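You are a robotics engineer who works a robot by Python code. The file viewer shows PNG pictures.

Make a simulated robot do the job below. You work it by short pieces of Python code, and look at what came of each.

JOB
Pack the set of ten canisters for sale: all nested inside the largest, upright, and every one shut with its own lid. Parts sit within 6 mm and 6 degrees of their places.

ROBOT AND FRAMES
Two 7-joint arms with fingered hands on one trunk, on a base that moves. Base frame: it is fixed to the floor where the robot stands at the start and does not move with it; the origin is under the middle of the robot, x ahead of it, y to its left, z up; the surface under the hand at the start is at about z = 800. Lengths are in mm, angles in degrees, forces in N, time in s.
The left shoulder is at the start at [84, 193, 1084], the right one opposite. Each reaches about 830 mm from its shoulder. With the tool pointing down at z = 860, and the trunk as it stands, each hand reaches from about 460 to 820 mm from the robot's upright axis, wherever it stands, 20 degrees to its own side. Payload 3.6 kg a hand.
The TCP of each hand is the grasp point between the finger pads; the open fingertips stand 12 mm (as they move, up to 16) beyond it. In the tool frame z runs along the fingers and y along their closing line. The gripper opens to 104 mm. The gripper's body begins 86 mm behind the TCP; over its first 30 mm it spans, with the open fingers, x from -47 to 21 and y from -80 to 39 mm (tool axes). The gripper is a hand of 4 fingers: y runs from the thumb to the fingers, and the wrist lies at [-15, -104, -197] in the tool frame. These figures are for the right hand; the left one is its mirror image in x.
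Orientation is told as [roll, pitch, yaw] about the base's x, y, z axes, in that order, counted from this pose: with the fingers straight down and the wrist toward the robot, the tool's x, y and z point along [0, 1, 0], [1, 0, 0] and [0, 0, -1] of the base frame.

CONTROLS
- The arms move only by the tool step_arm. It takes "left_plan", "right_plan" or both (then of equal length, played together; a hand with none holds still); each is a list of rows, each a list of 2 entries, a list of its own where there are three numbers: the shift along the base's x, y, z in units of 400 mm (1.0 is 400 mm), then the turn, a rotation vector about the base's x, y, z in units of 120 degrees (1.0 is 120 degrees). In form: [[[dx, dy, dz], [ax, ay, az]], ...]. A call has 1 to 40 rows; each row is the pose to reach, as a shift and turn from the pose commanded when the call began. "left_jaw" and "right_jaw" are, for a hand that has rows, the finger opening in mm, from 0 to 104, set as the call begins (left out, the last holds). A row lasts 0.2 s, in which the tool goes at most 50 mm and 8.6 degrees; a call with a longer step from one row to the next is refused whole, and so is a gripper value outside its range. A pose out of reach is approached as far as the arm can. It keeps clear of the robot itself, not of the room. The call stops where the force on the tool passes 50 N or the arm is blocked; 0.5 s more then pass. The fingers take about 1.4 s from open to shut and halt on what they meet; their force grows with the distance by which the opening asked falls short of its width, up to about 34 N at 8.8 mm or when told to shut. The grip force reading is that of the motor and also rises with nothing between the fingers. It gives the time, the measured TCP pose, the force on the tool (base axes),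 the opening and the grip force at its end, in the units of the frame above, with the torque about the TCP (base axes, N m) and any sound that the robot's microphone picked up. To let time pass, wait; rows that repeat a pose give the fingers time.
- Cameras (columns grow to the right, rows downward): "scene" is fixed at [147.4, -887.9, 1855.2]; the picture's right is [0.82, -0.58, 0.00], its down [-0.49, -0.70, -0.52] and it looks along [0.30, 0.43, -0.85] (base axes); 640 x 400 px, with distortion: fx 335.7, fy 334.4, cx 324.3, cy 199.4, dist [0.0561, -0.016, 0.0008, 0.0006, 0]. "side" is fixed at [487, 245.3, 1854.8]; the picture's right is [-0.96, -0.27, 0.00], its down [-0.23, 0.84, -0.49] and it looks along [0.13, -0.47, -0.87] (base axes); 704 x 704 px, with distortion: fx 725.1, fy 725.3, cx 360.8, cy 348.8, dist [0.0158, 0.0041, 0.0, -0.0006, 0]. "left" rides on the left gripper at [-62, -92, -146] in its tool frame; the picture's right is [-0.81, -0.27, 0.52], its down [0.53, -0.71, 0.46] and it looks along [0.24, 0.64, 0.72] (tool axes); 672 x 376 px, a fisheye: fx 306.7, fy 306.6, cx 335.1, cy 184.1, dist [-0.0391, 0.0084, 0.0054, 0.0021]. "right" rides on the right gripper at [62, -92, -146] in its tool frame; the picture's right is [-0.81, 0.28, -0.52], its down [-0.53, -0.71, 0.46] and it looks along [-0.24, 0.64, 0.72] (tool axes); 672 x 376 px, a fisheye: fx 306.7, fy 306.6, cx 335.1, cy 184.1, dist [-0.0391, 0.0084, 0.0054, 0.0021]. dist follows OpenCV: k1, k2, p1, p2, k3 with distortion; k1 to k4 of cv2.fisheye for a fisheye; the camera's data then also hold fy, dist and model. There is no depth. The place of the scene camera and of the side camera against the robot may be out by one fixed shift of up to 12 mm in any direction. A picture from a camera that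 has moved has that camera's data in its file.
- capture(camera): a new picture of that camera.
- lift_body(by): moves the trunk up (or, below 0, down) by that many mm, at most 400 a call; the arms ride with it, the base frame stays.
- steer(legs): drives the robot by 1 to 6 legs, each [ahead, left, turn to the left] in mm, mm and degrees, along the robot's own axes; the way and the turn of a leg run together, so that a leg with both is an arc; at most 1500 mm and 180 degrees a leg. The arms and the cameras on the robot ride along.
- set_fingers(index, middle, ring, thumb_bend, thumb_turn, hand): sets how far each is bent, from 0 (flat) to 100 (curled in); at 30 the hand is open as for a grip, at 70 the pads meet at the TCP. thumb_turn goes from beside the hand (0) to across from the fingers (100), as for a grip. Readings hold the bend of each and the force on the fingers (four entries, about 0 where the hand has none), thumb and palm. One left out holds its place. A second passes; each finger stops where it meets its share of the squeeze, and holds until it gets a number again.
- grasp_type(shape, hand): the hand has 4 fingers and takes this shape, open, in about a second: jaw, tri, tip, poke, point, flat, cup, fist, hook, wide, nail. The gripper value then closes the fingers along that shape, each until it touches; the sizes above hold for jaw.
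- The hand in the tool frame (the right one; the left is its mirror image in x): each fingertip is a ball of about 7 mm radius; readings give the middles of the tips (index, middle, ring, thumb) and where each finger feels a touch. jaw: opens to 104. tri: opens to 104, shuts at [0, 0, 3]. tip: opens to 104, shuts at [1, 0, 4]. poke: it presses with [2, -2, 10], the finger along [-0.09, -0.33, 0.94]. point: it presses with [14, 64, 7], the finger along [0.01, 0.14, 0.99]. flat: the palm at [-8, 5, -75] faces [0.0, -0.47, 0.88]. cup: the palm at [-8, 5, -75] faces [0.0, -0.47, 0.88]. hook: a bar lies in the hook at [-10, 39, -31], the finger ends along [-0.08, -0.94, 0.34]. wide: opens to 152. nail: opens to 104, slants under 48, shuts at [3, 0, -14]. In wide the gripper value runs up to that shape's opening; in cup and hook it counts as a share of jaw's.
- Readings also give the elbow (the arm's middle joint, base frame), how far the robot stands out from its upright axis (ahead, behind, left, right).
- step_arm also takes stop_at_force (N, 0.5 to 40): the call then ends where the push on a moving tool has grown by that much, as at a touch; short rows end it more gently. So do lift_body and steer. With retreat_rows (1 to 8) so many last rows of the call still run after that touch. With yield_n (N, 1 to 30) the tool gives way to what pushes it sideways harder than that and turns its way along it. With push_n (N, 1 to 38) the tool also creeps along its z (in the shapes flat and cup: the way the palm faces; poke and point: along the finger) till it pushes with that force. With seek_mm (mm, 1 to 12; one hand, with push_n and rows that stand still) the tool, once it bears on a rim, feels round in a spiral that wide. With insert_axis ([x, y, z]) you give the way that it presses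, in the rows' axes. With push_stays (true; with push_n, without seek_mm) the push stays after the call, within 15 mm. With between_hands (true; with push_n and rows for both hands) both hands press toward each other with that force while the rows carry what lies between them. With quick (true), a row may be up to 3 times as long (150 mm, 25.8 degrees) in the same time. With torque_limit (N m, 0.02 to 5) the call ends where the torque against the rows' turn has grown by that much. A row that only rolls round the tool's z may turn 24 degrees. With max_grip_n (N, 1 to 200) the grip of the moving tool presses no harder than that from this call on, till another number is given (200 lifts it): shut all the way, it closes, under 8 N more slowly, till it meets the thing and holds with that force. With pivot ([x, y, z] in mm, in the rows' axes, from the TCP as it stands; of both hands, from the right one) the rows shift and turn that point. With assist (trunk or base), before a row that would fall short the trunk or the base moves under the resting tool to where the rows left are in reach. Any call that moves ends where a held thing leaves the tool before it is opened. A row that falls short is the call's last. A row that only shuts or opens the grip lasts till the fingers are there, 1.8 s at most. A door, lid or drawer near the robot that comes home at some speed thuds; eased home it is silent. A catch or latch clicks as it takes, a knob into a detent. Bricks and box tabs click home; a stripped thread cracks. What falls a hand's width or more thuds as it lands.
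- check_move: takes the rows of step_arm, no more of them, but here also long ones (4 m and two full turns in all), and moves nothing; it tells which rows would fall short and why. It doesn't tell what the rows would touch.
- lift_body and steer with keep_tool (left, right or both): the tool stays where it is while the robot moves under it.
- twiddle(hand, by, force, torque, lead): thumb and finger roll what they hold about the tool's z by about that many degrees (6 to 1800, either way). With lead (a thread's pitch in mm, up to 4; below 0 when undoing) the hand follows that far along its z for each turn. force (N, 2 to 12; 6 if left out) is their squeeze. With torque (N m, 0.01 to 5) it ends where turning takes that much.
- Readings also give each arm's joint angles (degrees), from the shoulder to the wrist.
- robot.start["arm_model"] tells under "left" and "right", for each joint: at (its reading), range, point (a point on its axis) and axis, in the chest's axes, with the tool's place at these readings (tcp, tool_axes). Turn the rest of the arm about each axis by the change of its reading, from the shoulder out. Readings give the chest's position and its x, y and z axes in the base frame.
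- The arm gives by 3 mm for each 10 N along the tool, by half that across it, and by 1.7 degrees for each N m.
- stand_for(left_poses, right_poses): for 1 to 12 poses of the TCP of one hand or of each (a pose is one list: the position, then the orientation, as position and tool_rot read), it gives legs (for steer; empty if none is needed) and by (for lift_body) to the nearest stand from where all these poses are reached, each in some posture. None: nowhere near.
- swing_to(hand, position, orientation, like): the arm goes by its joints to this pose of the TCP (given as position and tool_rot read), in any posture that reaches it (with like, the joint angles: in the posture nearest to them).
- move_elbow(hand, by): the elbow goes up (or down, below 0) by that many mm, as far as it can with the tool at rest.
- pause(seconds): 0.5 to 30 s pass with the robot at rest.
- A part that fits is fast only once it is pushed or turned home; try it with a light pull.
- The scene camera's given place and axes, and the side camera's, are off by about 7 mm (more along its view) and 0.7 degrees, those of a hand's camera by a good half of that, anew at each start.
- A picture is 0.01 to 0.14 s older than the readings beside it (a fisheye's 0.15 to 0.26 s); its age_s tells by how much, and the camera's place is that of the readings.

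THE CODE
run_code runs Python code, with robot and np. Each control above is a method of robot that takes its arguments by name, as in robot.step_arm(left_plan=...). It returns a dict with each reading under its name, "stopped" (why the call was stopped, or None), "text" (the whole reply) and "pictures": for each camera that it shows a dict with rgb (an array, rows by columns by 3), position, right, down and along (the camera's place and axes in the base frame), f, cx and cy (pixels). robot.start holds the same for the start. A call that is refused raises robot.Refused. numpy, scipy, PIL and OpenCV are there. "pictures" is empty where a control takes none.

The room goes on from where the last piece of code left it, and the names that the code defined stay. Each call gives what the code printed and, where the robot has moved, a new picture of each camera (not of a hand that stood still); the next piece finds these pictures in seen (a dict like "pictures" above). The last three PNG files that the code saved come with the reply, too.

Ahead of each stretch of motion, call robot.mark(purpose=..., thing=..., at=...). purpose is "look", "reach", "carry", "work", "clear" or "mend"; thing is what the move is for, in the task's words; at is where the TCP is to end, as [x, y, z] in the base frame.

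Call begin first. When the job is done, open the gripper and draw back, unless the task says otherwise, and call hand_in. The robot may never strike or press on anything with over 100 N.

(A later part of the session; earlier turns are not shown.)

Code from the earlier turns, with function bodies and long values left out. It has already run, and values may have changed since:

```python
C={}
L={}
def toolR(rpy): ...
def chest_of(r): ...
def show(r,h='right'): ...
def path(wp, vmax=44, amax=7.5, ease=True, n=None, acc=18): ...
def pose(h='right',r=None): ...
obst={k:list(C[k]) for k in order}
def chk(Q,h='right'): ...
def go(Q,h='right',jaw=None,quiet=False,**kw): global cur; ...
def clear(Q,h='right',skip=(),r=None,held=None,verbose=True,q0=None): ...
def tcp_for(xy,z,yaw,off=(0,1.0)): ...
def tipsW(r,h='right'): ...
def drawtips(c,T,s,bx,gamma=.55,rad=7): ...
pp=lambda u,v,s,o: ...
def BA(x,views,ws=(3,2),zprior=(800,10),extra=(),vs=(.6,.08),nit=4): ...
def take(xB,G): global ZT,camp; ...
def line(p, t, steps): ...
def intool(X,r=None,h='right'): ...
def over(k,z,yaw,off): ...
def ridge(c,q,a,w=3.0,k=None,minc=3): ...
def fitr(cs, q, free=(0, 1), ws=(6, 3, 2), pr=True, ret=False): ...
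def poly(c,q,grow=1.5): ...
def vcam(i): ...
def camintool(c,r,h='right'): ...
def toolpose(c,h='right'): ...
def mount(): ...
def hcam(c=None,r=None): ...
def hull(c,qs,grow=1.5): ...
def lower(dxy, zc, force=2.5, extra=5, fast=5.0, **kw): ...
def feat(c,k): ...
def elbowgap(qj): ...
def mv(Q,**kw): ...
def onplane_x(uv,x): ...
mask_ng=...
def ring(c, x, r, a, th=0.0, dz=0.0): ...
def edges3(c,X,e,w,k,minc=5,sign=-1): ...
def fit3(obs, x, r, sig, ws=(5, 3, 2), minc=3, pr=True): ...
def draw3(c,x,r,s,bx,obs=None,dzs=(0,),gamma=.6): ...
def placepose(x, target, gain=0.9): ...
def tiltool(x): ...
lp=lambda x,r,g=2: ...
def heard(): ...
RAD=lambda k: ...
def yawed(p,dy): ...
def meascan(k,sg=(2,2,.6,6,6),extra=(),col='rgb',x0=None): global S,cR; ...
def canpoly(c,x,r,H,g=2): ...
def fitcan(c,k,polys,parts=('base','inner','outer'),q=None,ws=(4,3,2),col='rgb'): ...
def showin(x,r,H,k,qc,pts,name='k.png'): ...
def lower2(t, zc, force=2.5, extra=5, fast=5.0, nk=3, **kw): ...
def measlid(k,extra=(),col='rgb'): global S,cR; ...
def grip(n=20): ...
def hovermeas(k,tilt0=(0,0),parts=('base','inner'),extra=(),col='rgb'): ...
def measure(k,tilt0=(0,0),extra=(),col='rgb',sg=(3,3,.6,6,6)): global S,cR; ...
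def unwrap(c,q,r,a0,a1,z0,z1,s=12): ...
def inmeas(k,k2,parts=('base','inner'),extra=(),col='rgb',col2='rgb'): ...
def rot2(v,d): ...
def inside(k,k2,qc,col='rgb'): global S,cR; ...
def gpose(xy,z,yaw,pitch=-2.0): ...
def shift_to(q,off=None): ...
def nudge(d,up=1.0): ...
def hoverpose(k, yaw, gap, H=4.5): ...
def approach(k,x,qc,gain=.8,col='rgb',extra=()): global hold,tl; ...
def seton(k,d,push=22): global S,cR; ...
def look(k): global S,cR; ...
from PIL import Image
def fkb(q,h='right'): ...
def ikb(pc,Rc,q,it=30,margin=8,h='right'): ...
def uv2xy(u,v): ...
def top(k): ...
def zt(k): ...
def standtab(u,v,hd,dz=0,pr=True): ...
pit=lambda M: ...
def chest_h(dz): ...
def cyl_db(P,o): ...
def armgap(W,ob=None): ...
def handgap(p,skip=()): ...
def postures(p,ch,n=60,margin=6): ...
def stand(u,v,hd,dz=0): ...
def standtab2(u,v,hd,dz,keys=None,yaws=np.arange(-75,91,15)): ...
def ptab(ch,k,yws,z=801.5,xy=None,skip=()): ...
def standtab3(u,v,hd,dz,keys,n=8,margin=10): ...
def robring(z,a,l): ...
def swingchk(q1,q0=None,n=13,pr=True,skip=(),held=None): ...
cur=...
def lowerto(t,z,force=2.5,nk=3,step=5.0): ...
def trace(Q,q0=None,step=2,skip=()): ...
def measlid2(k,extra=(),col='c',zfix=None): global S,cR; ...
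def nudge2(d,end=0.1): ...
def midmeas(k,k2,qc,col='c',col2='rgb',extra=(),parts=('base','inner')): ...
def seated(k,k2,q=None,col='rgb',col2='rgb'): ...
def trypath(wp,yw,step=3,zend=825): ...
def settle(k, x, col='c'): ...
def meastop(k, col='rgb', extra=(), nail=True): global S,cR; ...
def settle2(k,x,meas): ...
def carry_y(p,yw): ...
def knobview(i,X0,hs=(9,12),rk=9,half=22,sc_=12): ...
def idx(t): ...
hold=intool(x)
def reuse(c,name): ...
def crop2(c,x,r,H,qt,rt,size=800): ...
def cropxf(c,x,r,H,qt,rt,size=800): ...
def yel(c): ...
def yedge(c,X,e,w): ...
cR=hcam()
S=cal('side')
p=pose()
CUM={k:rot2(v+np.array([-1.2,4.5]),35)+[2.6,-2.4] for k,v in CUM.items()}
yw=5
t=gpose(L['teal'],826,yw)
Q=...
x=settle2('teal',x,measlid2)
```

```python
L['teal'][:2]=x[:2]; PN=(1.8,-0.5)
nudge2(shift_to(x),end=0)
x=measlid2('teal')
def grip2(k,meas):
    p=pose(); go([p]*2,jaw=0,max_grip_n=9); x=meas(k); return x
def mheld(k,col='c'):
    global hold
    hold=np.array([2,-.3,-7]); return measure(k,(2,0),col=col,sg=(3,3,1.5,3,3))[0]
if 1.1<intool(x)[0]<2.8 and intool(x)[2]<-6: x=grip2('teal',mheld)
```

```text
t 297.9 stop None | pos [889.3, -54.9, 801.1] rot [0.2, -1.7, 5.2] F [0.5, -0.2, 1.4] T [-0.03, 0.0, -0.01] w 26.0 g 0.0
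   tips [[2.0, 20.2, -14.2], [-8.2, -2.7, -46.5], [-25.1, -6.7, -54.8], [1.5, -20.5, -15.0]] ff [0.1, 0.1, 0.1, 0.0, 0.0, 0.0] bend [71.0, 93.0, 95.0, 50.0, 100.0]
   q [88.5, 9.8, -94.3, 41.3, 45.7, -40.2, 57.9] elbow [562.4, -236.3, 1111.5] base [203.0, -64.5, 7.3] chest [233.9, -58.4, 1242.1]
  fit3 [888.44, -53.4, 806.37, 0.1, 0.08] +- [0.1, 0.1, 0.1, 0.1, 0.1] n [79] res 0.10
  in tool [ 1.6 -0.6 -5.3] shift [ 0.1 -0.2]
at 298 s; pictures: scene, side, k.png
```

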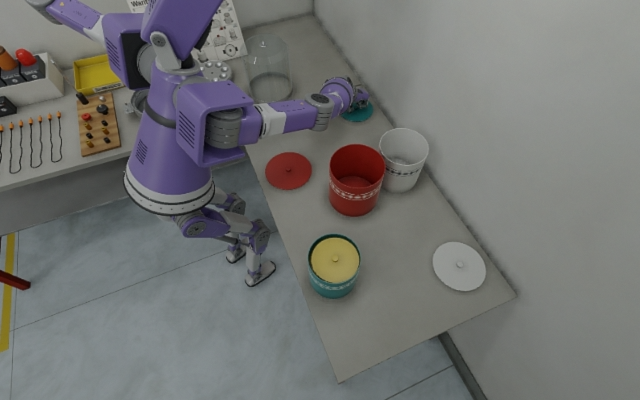

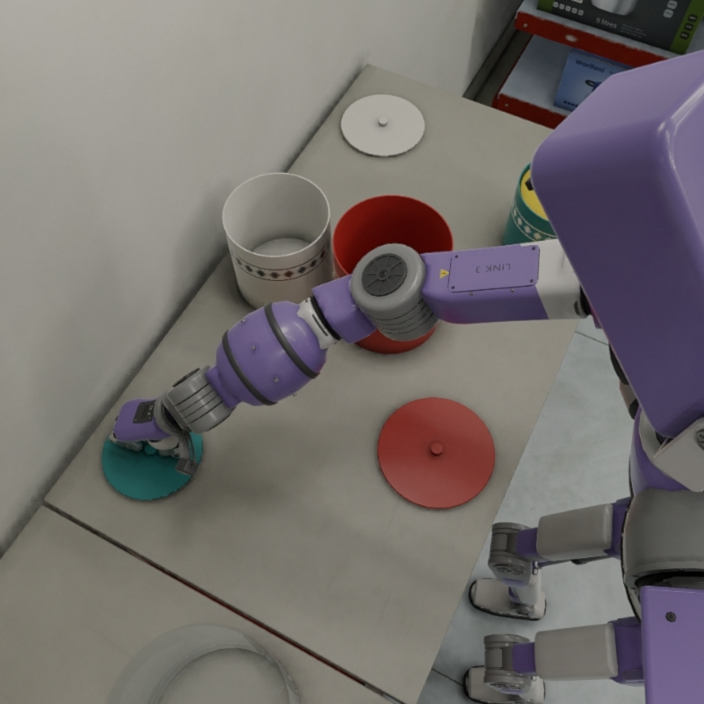

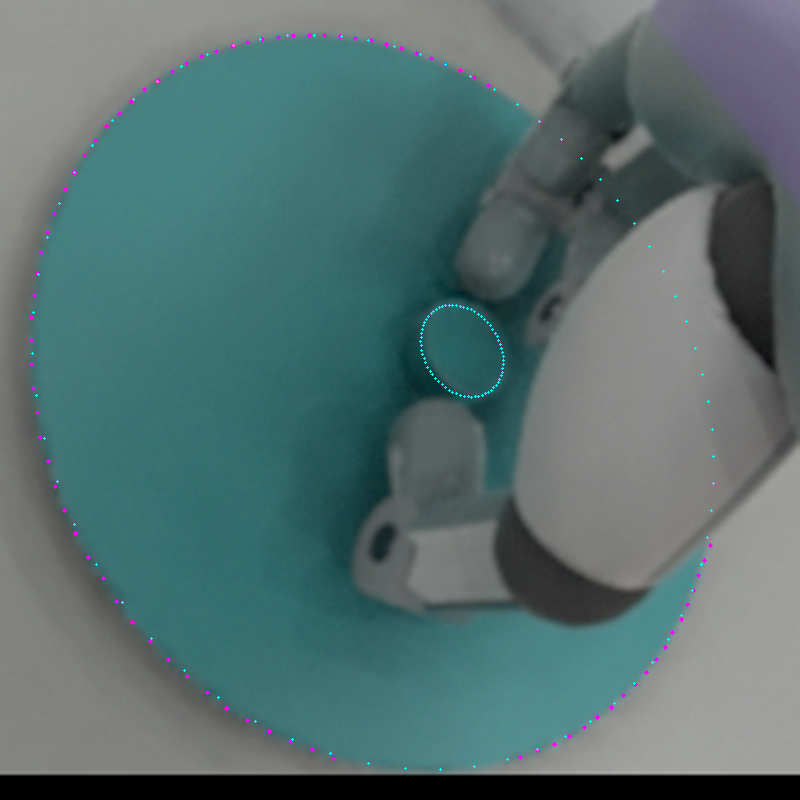

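```python
L['teal'][:2]=x[:2]
grip(13); x=mheld('teal'); hold=intool(x); tl=tiltool(x)
p=pose(); t=hoverpose('teal',40,28)
Q=path([p,p+[-3,-3,22,0,0,0],np.r_[830,-130,940,0,-2,10],np.r_[740,-270,1015,0,-2,20],np.r_[600,-440,1024,0,-2,31],np.r_[t[:2]+[55,28],1012,t[3],t[4],38],t]); clear(Q,held=(77,-2))
Qa=np.vstack([Q,[t-[0,0,30,0,0,0]]]); trace(Qa,step=4,skip=['teal']); chk(Qa)
```

```text
t 300.1 stop None | pos [889.5, -53.6, 801.9] rot [0.3, -1.7, 5.2] F [-1.3, -0.1, 2.1] T [-0.01, -0.01, 0.02] w 12.4 g 12.9
   tips [[3.4, 12.0, -13.0], [-7.7, -3.0, -58.3], [-24.9, -5.0, -64.8], [2.8, -14.7, -15.0]] ff [14.0, 0.0, 0.0, 0.0, 14.8, 0.0] bend [73.0, 100.0, 100.0, 50.0, 100.0]
   q [88.4, 9.7, -94.1, 40.9, 45.7, -40.0, 57.6] elbow [565.2, -234.3, 1110.5] base [203.0, -64.5, 7.3] chest [233.6, -58.4, 1242.1]
   >> left_mean force: [-0.01, -0.17, 0.04]
   >> right_mean force: [-1.18, -0.43, 3.54]
   >> right_touch: [[3.1, 7.9, -11.1], -, -, [1.6, -10.0, -13.1]]
  fit3 [888.92, -52.18, 808.83, 0.08, 0.11] +- [0.1, 0.1, 0.1, 0.1, 0.1] n [80] res 0.09
  in tool [ 1.5 -0.2 -6.9] tilt [ 1.8 -0.2]
rows 22 ikerr 0.1 {'hand': (32, 'teal', 21), 'fore': (80, 'red', 0), 'upper': (126, 'red', 0), 'held': (28, 'teal', 21)} q [ 118.  141. -100.   95.  123.  -78.  -83.] elbow [  86. -494. 1205.]
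0 [887 -56 819   0  -2   5] q [ 90  13 -94  47  45 -43  60] elb [ 568 -249 1119] e 0.0 arm 80 hand (179, 'jar')
4 [ 825 -137  946    0   -2   10] q [102  42 -93  92  48 -58  61] elb [ 547 -400 1189] e 0.0 arm 116 hand (163, 'white')
8 [ 740 -270 1015    0   -2   20] q [108  73 -91 115  65 -53  37] elb [ 431 -520 1228] e 0.0 arm 163 hand (72, 'red')
12 [ 632 -406 1024    0   -2   29] q [109 105 -91 120  93 -48  -8] elb [ 267 -560 1236] e 0.0 arm 177 hand (41, 'red')
16 [ 505 -524 1020    0   -2   35] q [113 128 -94 112 117 -61 -52] elb [ 143 -530 1227] e 0.0 arm 200 hand (61, 'red')
20 [ 381 -603  987    0   -2   40] q [118 140 -99  97 123 -77 -81] elb [  89 -496 1207] e 0.0 arm 176 hand (162, 'red')
22 [ 371 -607  950    0   -2   40] q [ 121  140 -105   94  122  -75  -86] elb [  89 -494 1193] e 0.0 arm 141 hand (166, 'red')
check: every row is in reach
at 300 s; pictures: scene, right, side
```

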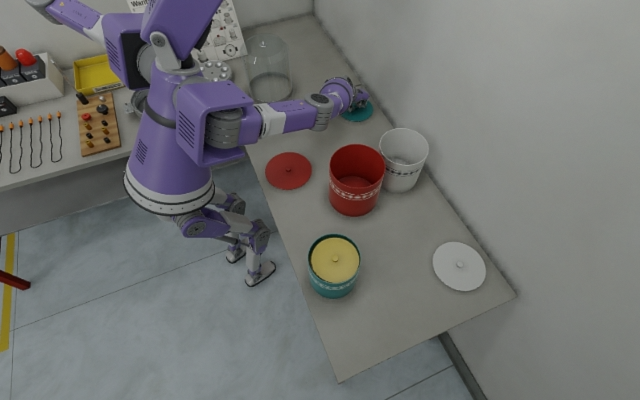

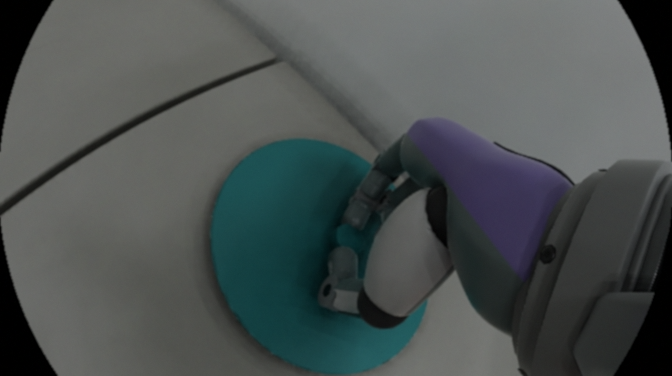

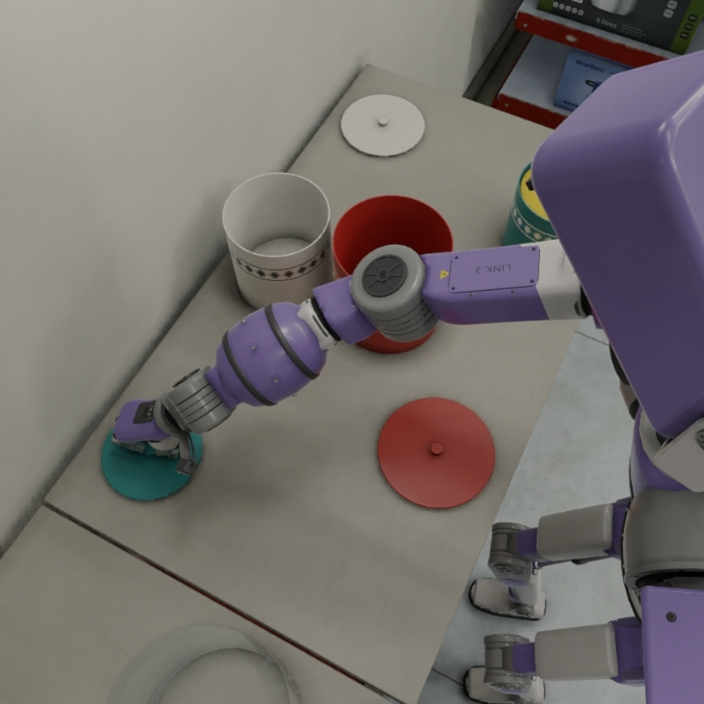

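```python
t=hoverpose('teal',45,28)
robot.mark(purpose='carry',thing='teal lid onto the teal canister',at=[float(t[0]),float(t[1]),float(C['teal'][2]-4)])
Q=path([p,p+[-3,-3,22,0,0,0],np.r_[830,-130,940,0,-2,10],np.r_[740,-270,1015,0,-2,21],np.r_[600,-440,1024,0,-2,34],np.r_[t[:2]+[55,28],1012,t[3],t[4],43],t])
mv(np.vstack([Q,Q[-1:]]))
x,qc=hovermeas('teal',tl,col='rgb')
```

```text
t 305.0 stop None | pos [370.6, -607.1, 976.6] rot [0.1, -1.9, 44.8] F [0.1, 0.0, -0.9] T [0.01, -0.02, 0.02] w 12.2 g 13.1
   tips [[3.4, 12.0, -13.0], [-8.2, -2.5, -59.0], [-25.4, -5.1, -66.0], [2.8, -14.7, -15.0]] ff [12.3, 0.1, 0.0, 0.1, 12.1, 0.0] bend [73.0, 100.0, 100.0, 50.0, 100.0]
   q [118.1, 139.3, -100.3, 93.4, 124.0, -80.8, -87.8] elbow [92.8, -496.3, 1204.5] base [203.0, -64.5, 7.3] chest [236.5, -58.6, 1237.8]
   >> right_touch: [[3.1, 10.0, -12.0], -, -, [3.1, -10.5, -12.9]]
  fit3 [369.28, -606.61, 983.51, -0.05, 0.53] +- [0.1, 0.1, 0.1, 0.1, 0.2] n [76] res 0.17
  in tool [ 1.3 -0.4 -6.9] tilt [2.3 0.2]
  can teal [369.87, -606.66, 954.35] n [20, 13] res [1.08, -0.12]
  can teal [371.4, -606.12, 954.35] n [24] res [0.02]
  can teal [369.53, -605.77, 954.35] n [13] res [0.02]
  lid-can [-0.6  0.1] height over rim 29.2
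at 305 s; pictures: scene, right, side, k.png
```

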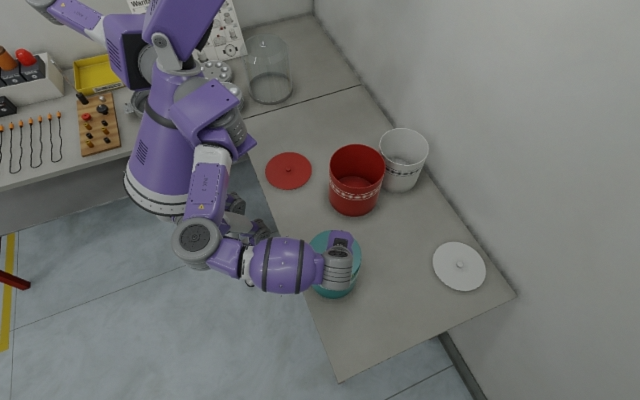

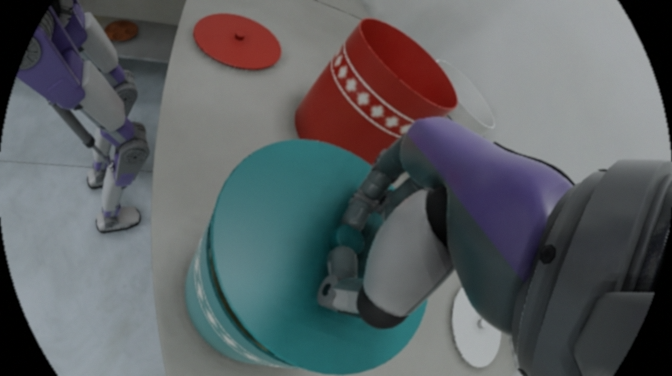

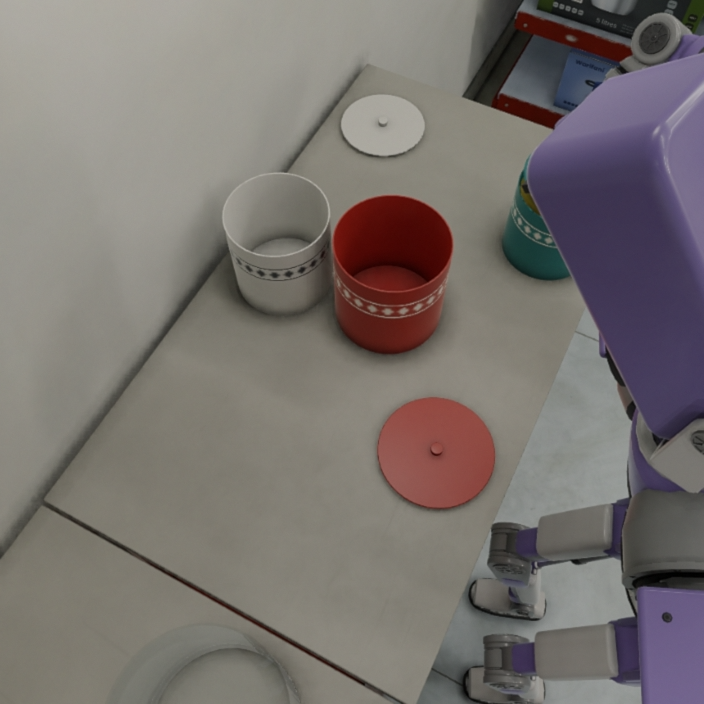

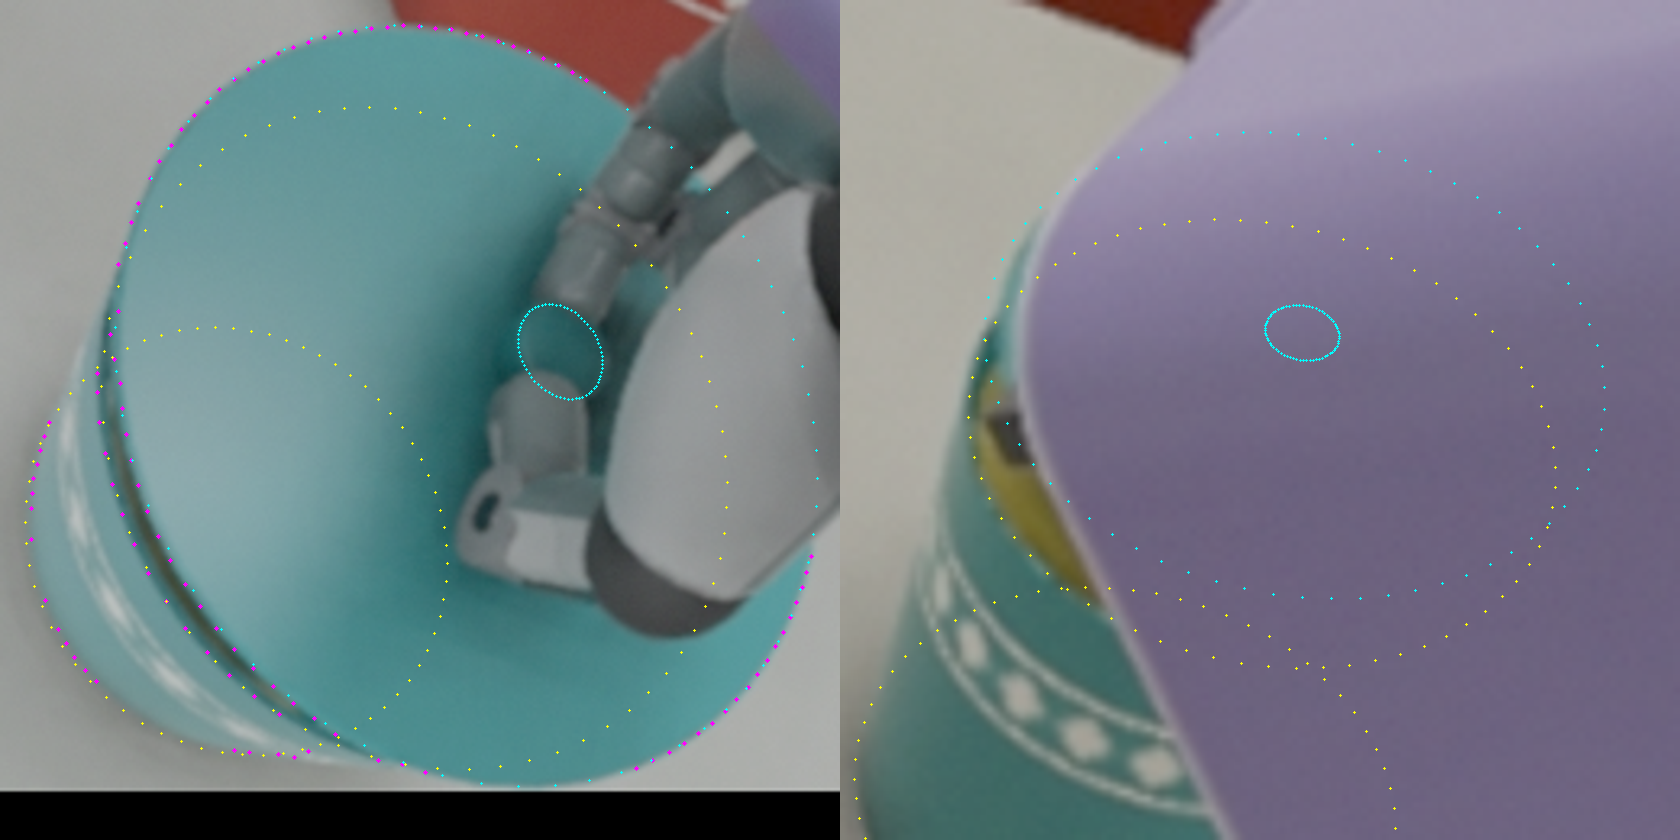

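```python
qb,_=fitcan(cR,'teal',mask_ng+[lp(x,RAD('teal'),3)],('base',),q=qc,col='c'); qc=(qb+np.r_[369.53,-605.77,qb[2]])/2
def approach2(k,x,qc,gain=.8,col='rgb',col2='c',extra=()):
    global hold,tl
    hold=intool(x); tl=tiltool(x)
    t=placepose(x,[qc[0],qc[1],qc[2]+4.5+5],gain=gain); Q=path([pose(),t],acc=7); mv(np.vstack([Q,Q[-1:]]))
    x,r,ob=measure(k,tl,sg=(2,2,.4,.7,.7),col=col,extra=extra)
    qc,uv=fitcan(cR,k,mask_ng+[lp(x,r,3)]+list(extra),('base',),q=qc,col=col2); print('lid-can',x[:2]-qc[:2],'by grip',(pose()[:3]+toolR(pose()[3:])@hold)[:2]-qc[:2],round(x[2]-qc[2],1))
    showin(x,r,0,k,qc,np.vstack([uv,ob[0][2]])); return x,qc
x,qc=approach2('teal',x,qc)
```

```text
can teal [371.33, -605.29, 954.35] n [35] res [0.0]
t 306.1 stop None | pos [371.8, -606.1, 958.2] rot [-0.3, -2.4, 45.2] F [0.2, -0.1, -0.1] T [-0.01, -0.01, -0.01] w 12.2 g 12.5
   tips [[3.4, 12.0, -13.0], [-8.2, -2.5, -59.0], [-25.4, -5.1, -66.0], [2.8, -14.7, -15.0]] ff [12.2, 0.0, 0.1, 0.0, 12.2, 0.0] bend [73.0, 100.0, 100.0, 50.0, 100.0]
   q [120.0, 139.1, -103.5, 92.6, 123.4, -79.3, -89.9] elbow [91.7, -500.9, 1191.8] base [203.0, -64.5, 7.3] chest [236.5, -58.6, 1237.8]
   >> right_touch: [[2.9, 9.2, -12.5], -, -, [3.0, -9.8, -13.5]]
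  fit3 [369.41, -606.01, 964.63, 0.44, -1.74] +- [0.1, 0.1, 0.1, 0.1, 0.2] n [73] res 0.16
  in tool [ 1.7 -1.3 -6.5] tilt [ 0.9 -0.6]
  can teal [370.74, -605.42, 954.35] n [34] res [0.01]
lid-can [-1.3 -0.6] by grip [-0.3 -0.2] 10.3
at 306 s; pictures: scene, right, side, k.png
```

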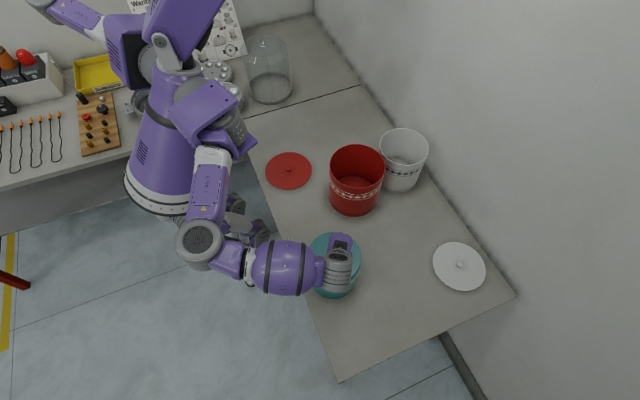

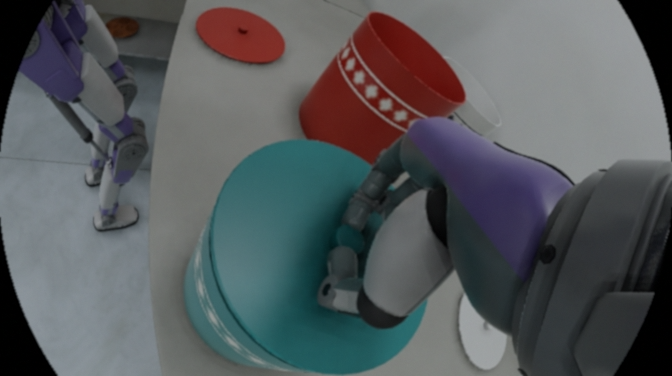

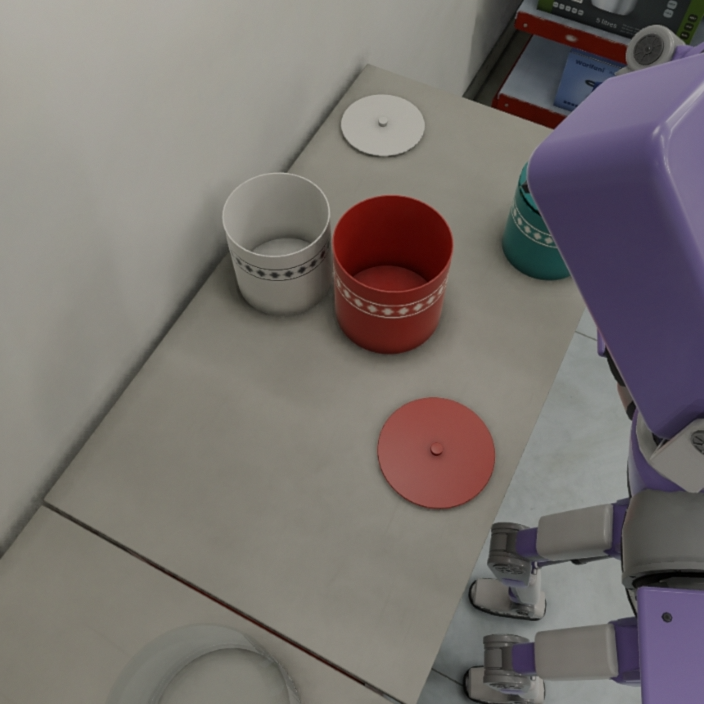

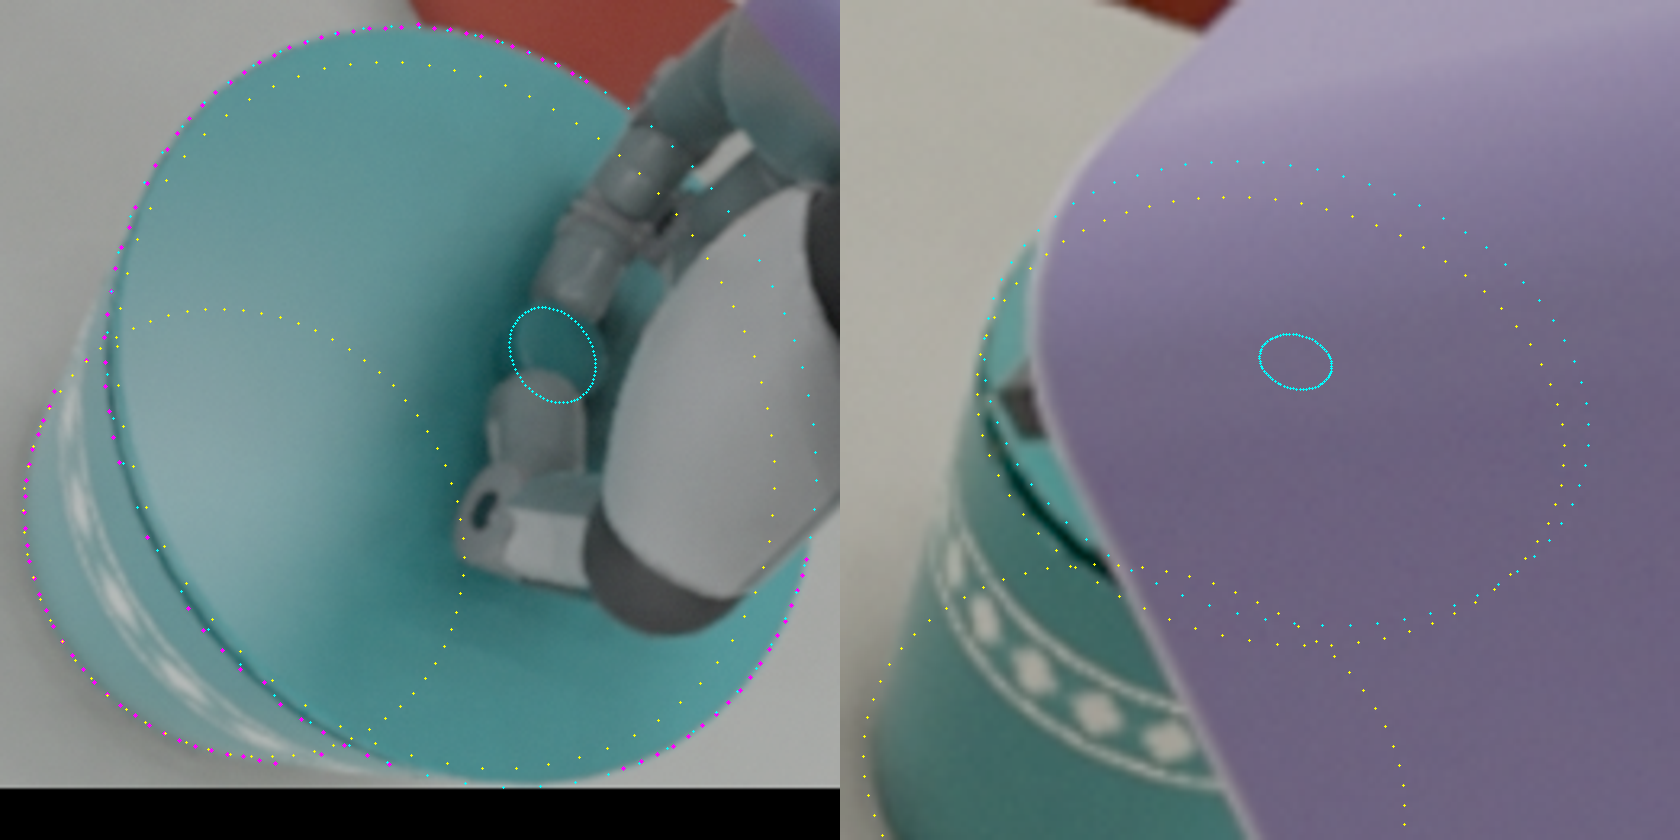

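```python
C['teal'][:2]=qc[:2]
lower(np.array([.2,.2]),C['teal'][2]+3+hold[2],force=3); print('over rim',pose()[2]-hold[2]-C['teal'][2])
robot.mark(purpose='work',thing='press the teal lid home',at=[float(a) for a in pose()[:3]-[0,0,2]])
p=pose(); go([p]*5,push_n=22,jaw=0,max_grip_n=20); print(heard())
x,r,H,b,ob=meascan('teal',col='c'); look('teal')
```

```text
t 308.4 stop stopped in row 9 (right hand): the force on the tool changed by as much as was asked; the commanded pose now lies on the row's line, as far along as the tool got | pos [372.7, -608.4, 949.6] rot [-0.4, -2.4, 45.2] F [0.5, -0.5, 0.6] T [-0.04, 0.03, -0.02] w 12.2 g 13.0
   tips [[3.4, 12.0, -13.0], [-8.2, -2.5, -59.0], [-25.4, -5.1, -66.0], [2.8, -14.7, -15.0]] ff [12.7, 0.1, 0.0, 0.0, 13.1, 0.0] bend [73.0, 100.0, 100.0, 50.0, 100.0]
   q [120.6, 138.7, -104.9, 92.0, 123.0, -78.6, -90.5] elbow [99.0, -498.7, 1191.0] base [203.0, -64.5, 7.3] chest [236.4, -58.6, 1237.8]
   >> right_touch: [[3.2, 8.4, -11.9], -, -, [3.4, -9.7, -13.3]]
over rim 2.177209265532497
t 309.6 stop None | pos [373.0, -606.4, 948.5] rot [-0.3, -2.5, 45.2] F [-4.1, -2.6, 19.9] T [-0.02, 0.1, 0.01] w 13.5 g 19.5
   tips [[2.9, 13.2, -14.2], [-8.2, -2.5, -59.0], [-24.5, -3.7, -66.0], [2.6, -15.2, -16.3]] ff [33.9, 0.0, 0.0, 0.1, 36.5, 0.1] bend [74.0, 100.0, 100.0, 50.0, 100.0]
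   q [120.9, 138.6, -105.4, 91.7, 123.0, -78.3, -90.9] elbow [99.7, -500.0, 1190.8] base [202.9, -64.5, 7.3] chest [234.1, -57.0, 1239.7]
   >> left_mean force: [0.03, -0.02, -0.03]
   >> right_mean force: [-1.72, -1.65, 14.48]
   >> right_touch: [[2.4, 10.0, -9.5], -, -, [2.0, -11.3, -9.6]]
   >> heard: snap
['heard: snap']
  fit3 [370.9, -605.66, 956.38, 0.25, -0.1] +- [0.1, 0.1, 0.1, 0.1, 0.0] n [75, 44] res 0.20
  in tool [ 2.  -0.6 -7.9] tilt [2.2 0.4] bottom [ 371.2 -605.   803.3]
at 310 s; pictures: scene, right, side, k.png
```

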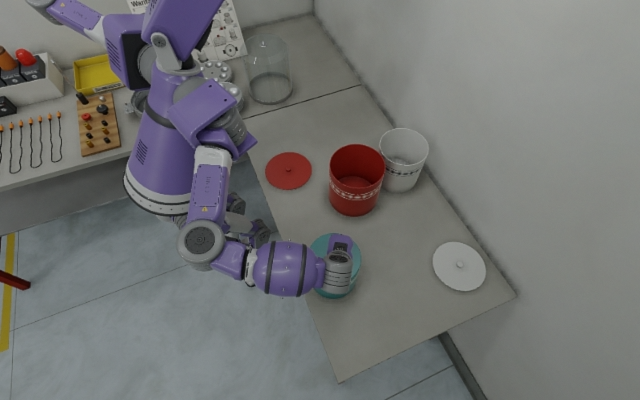

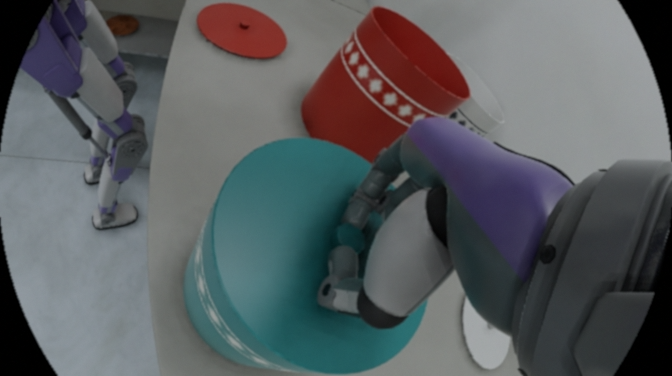

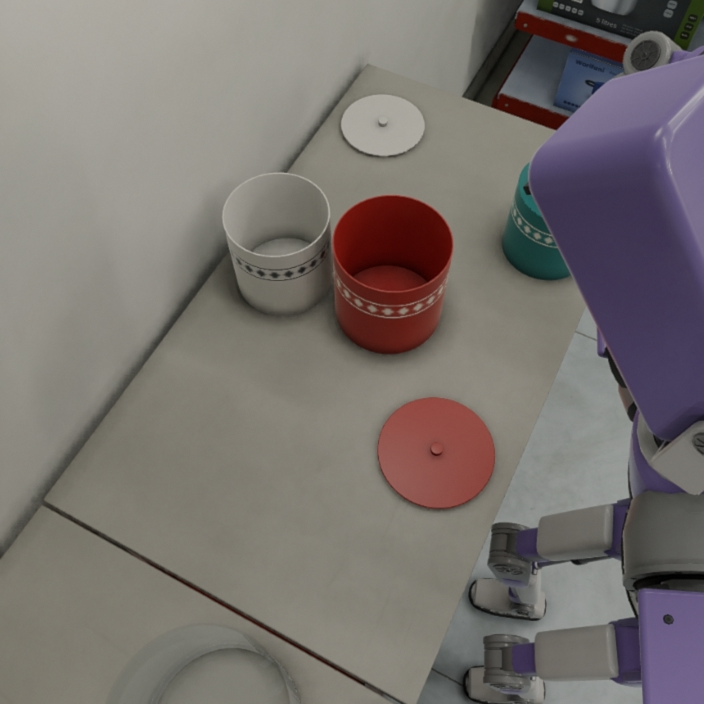

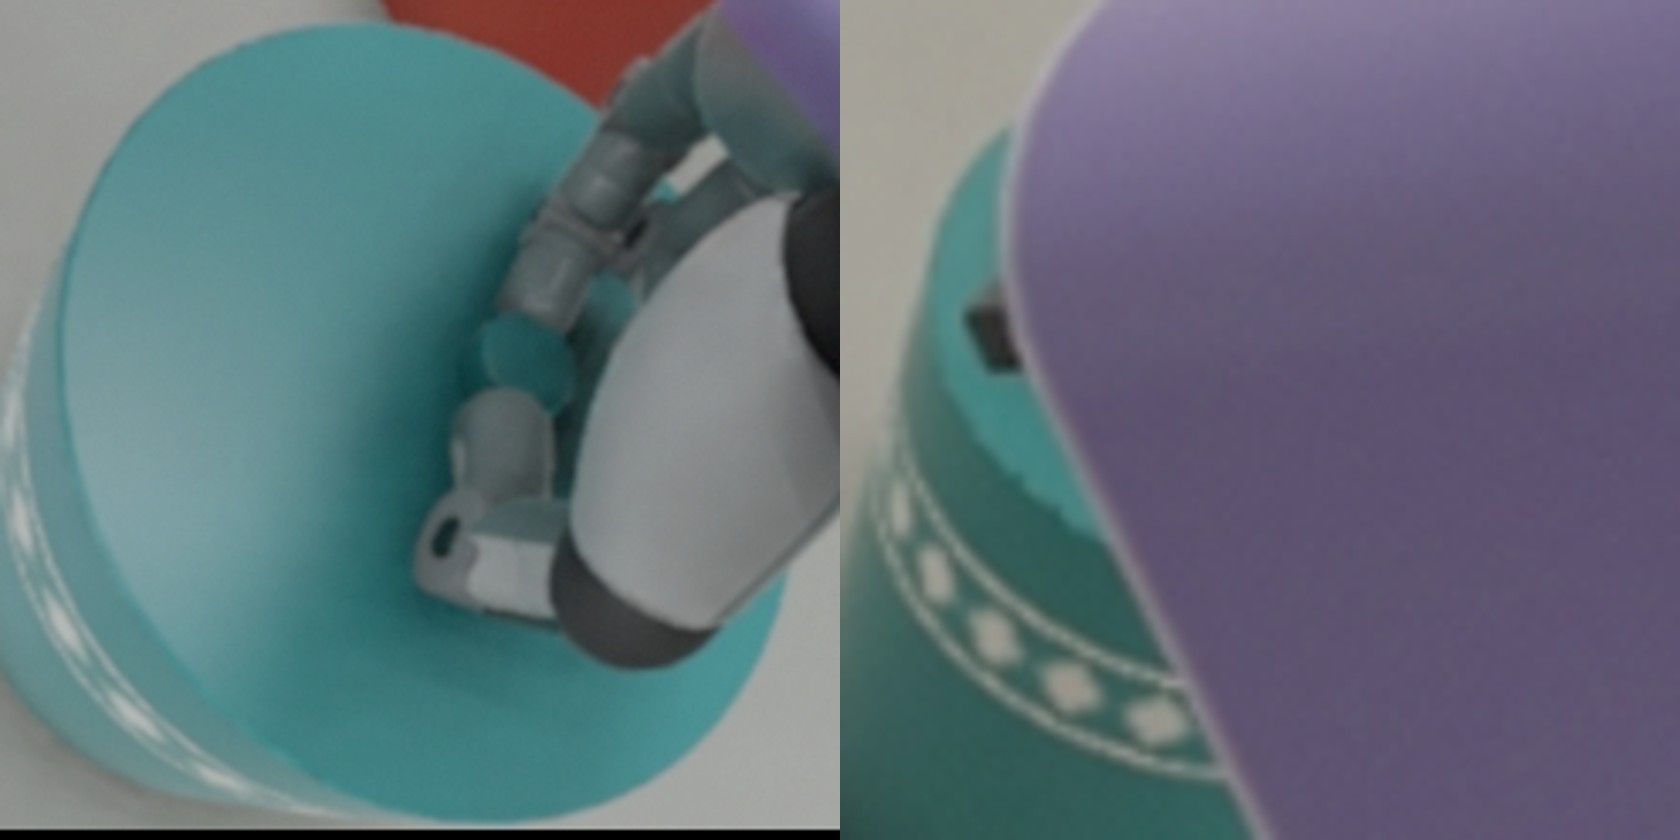

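```python
p=pose(); yaw_pick=p[5]
robot.mark(purpose='carry',thing='shut teal canister into the white canister',at=[799.,-421.,952.])
mv([p+[0,0,d,0,0,0] for d in (5,10,14,17,20,22,22,22)])
hold=np.array([2,-.6,-5.5])
x,r,H,b,ob=meascan('teal',col='c',sg=(2,2,3,6,6))
Image.fromarray(cR['rgb']).resize((1344,752),Image.LANCZOS).save('k.png')
```

```text
t 311.2 stop None | pos [372.7, -608.0, 959.5] rot [-0.3, -2.5, 45.2] F [-0.5, 0.2, -10.1] T [-0.03, -0.06, 0.03] w 10.5 g 19.7
   tips [[5.2, 12.5, -13.1], [-8.2, -2.5, -59.0], [-24.5, -3.7, -66.0], [3.1, -15.6, -13.7]] ff [15.5, 0.0, 0.1, 0.1, 15.0, 0.0] bend [73.0, 100.0, 100.0, 50.0, 100.0]
   q [119.8, 138.9, -103.3, 92.6, 123.5, -79.2, -89.8] elbow [96.3, -497.5, 1193.9] base [203.0, -64.5, 7.3] chest [235.8, -59.1, 1238.8]
   >> left_mean force: [0.07, -0.01, 0.38]
   >> right_mean force: [-0.11, 0.15, -10.24]
   >> right_touch: [[3.6, 8.0, -10.5], -, -, [3.0, -10.2, -12.8]]
  fit3 [369.98, -607.14, 964.52, 1.11, -0.11] +- [0.1, 0.1, 0.1, 0.1, 0.0] n [75, 44] res 0.18
  in tool [ 2.5 -1.1 -5.1] tilt [1.6 1. ] bottom [ 370.3 -604.2  811.5]
at 312 s; pictures: scene, right, side, k.png
```

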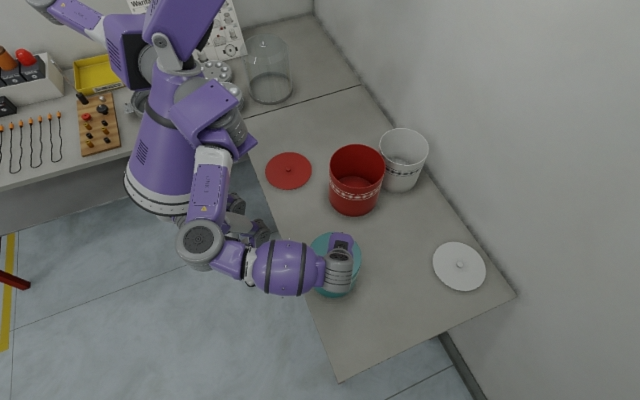

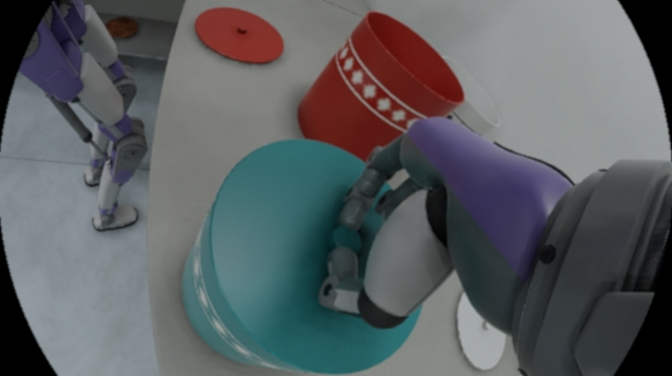

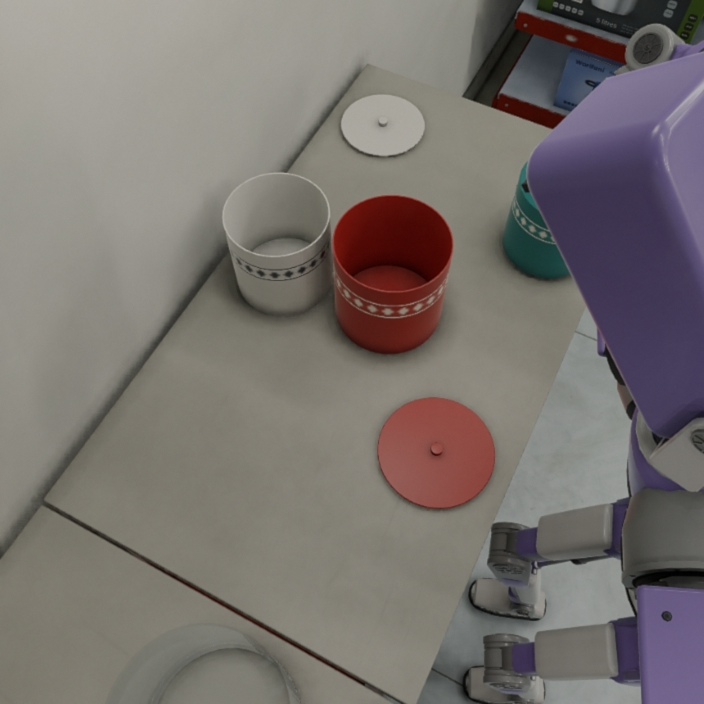

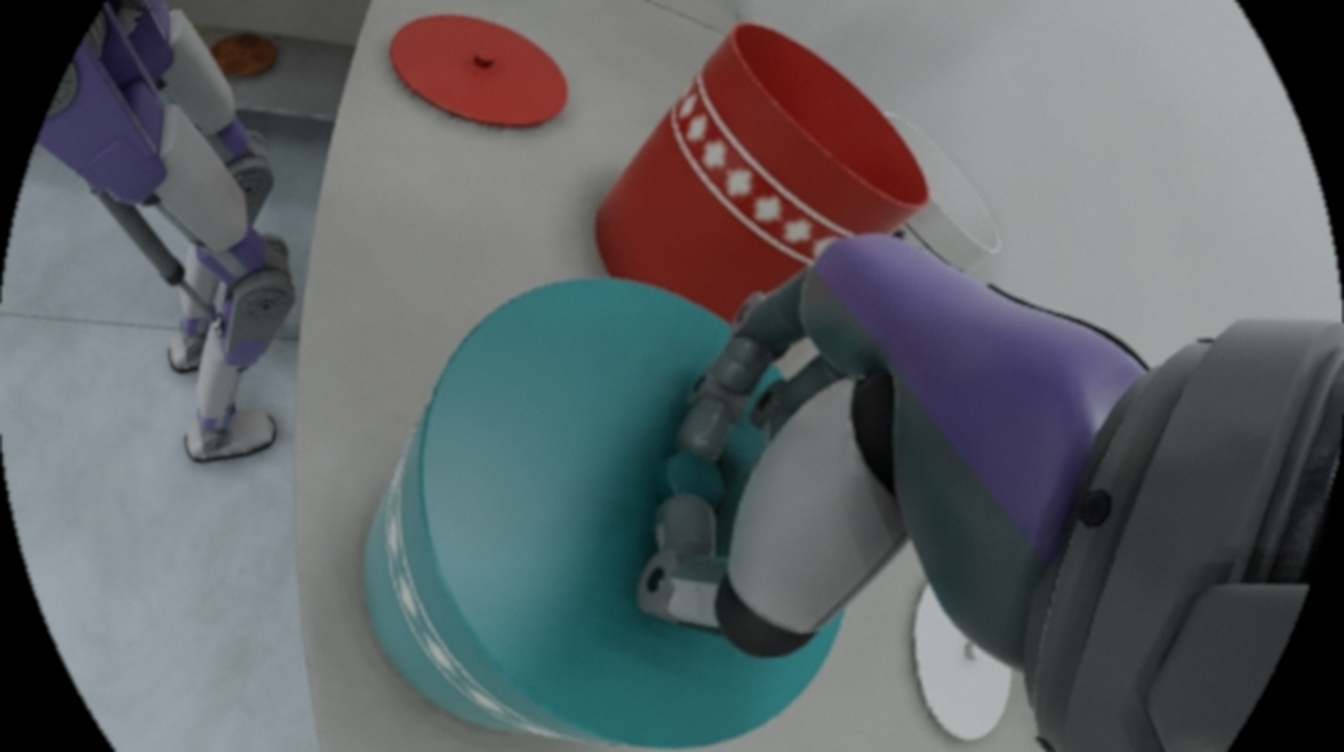

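```python
hold=intool(x)
cur=robot.pause(seconds=3); show(cur)
x,r,H,b,ob=meascan('teal',col='c',sg=(2,2,3,6,6))
```

```text
t 314.7 stop None | pos [372.7, -608.1, 959.3] rot [-0.3, -2.5, 45.2] F [0.0, 0.1, -10.5] T [0.01, -0.07, -0.01] w 10.4 g 20.3
   tips [[5.2, 12.5, -13.1], [-8.2, -2.5, -59.0], [-24.5, -3.7, -66.0], [3.5, -15.1, -13.7]] ff [15.5, 0.0, 0.1, 0.0, 14.9, 0.0] bend [73.0, 100.0, 100.0, 50.0, 100.0]
   q [119.8, 138.9, -103.3, 92.6, 123.5, -79.2, -89.8] elbow [96.3, -497.5, 1193.9] base [203.0, -64.5, 7.3] chest [235.7, -59.2, 1238.8]
   >> left_mean force: [0.02, 0.08, -0.03]
   >> right_mean force: [0.05, 0.12, -10.11]
   >> right_touch: [[4.2, 7.7, -10.1], -, -, [3.6, -9.6, -13.3]]
  fit3 [369.5, -606.6, 964.21, 1.46, -0.3] +- [0.1, 0.1, 0.1, 0.1, 0.0] n [73, 44] res 0.18
  in tool [ 3.3 -1.  -5. ] tilt [1.3 1.1] bottom [ 370.3 -602.7  811.2]
at 315 s; pictures: scene, side
```

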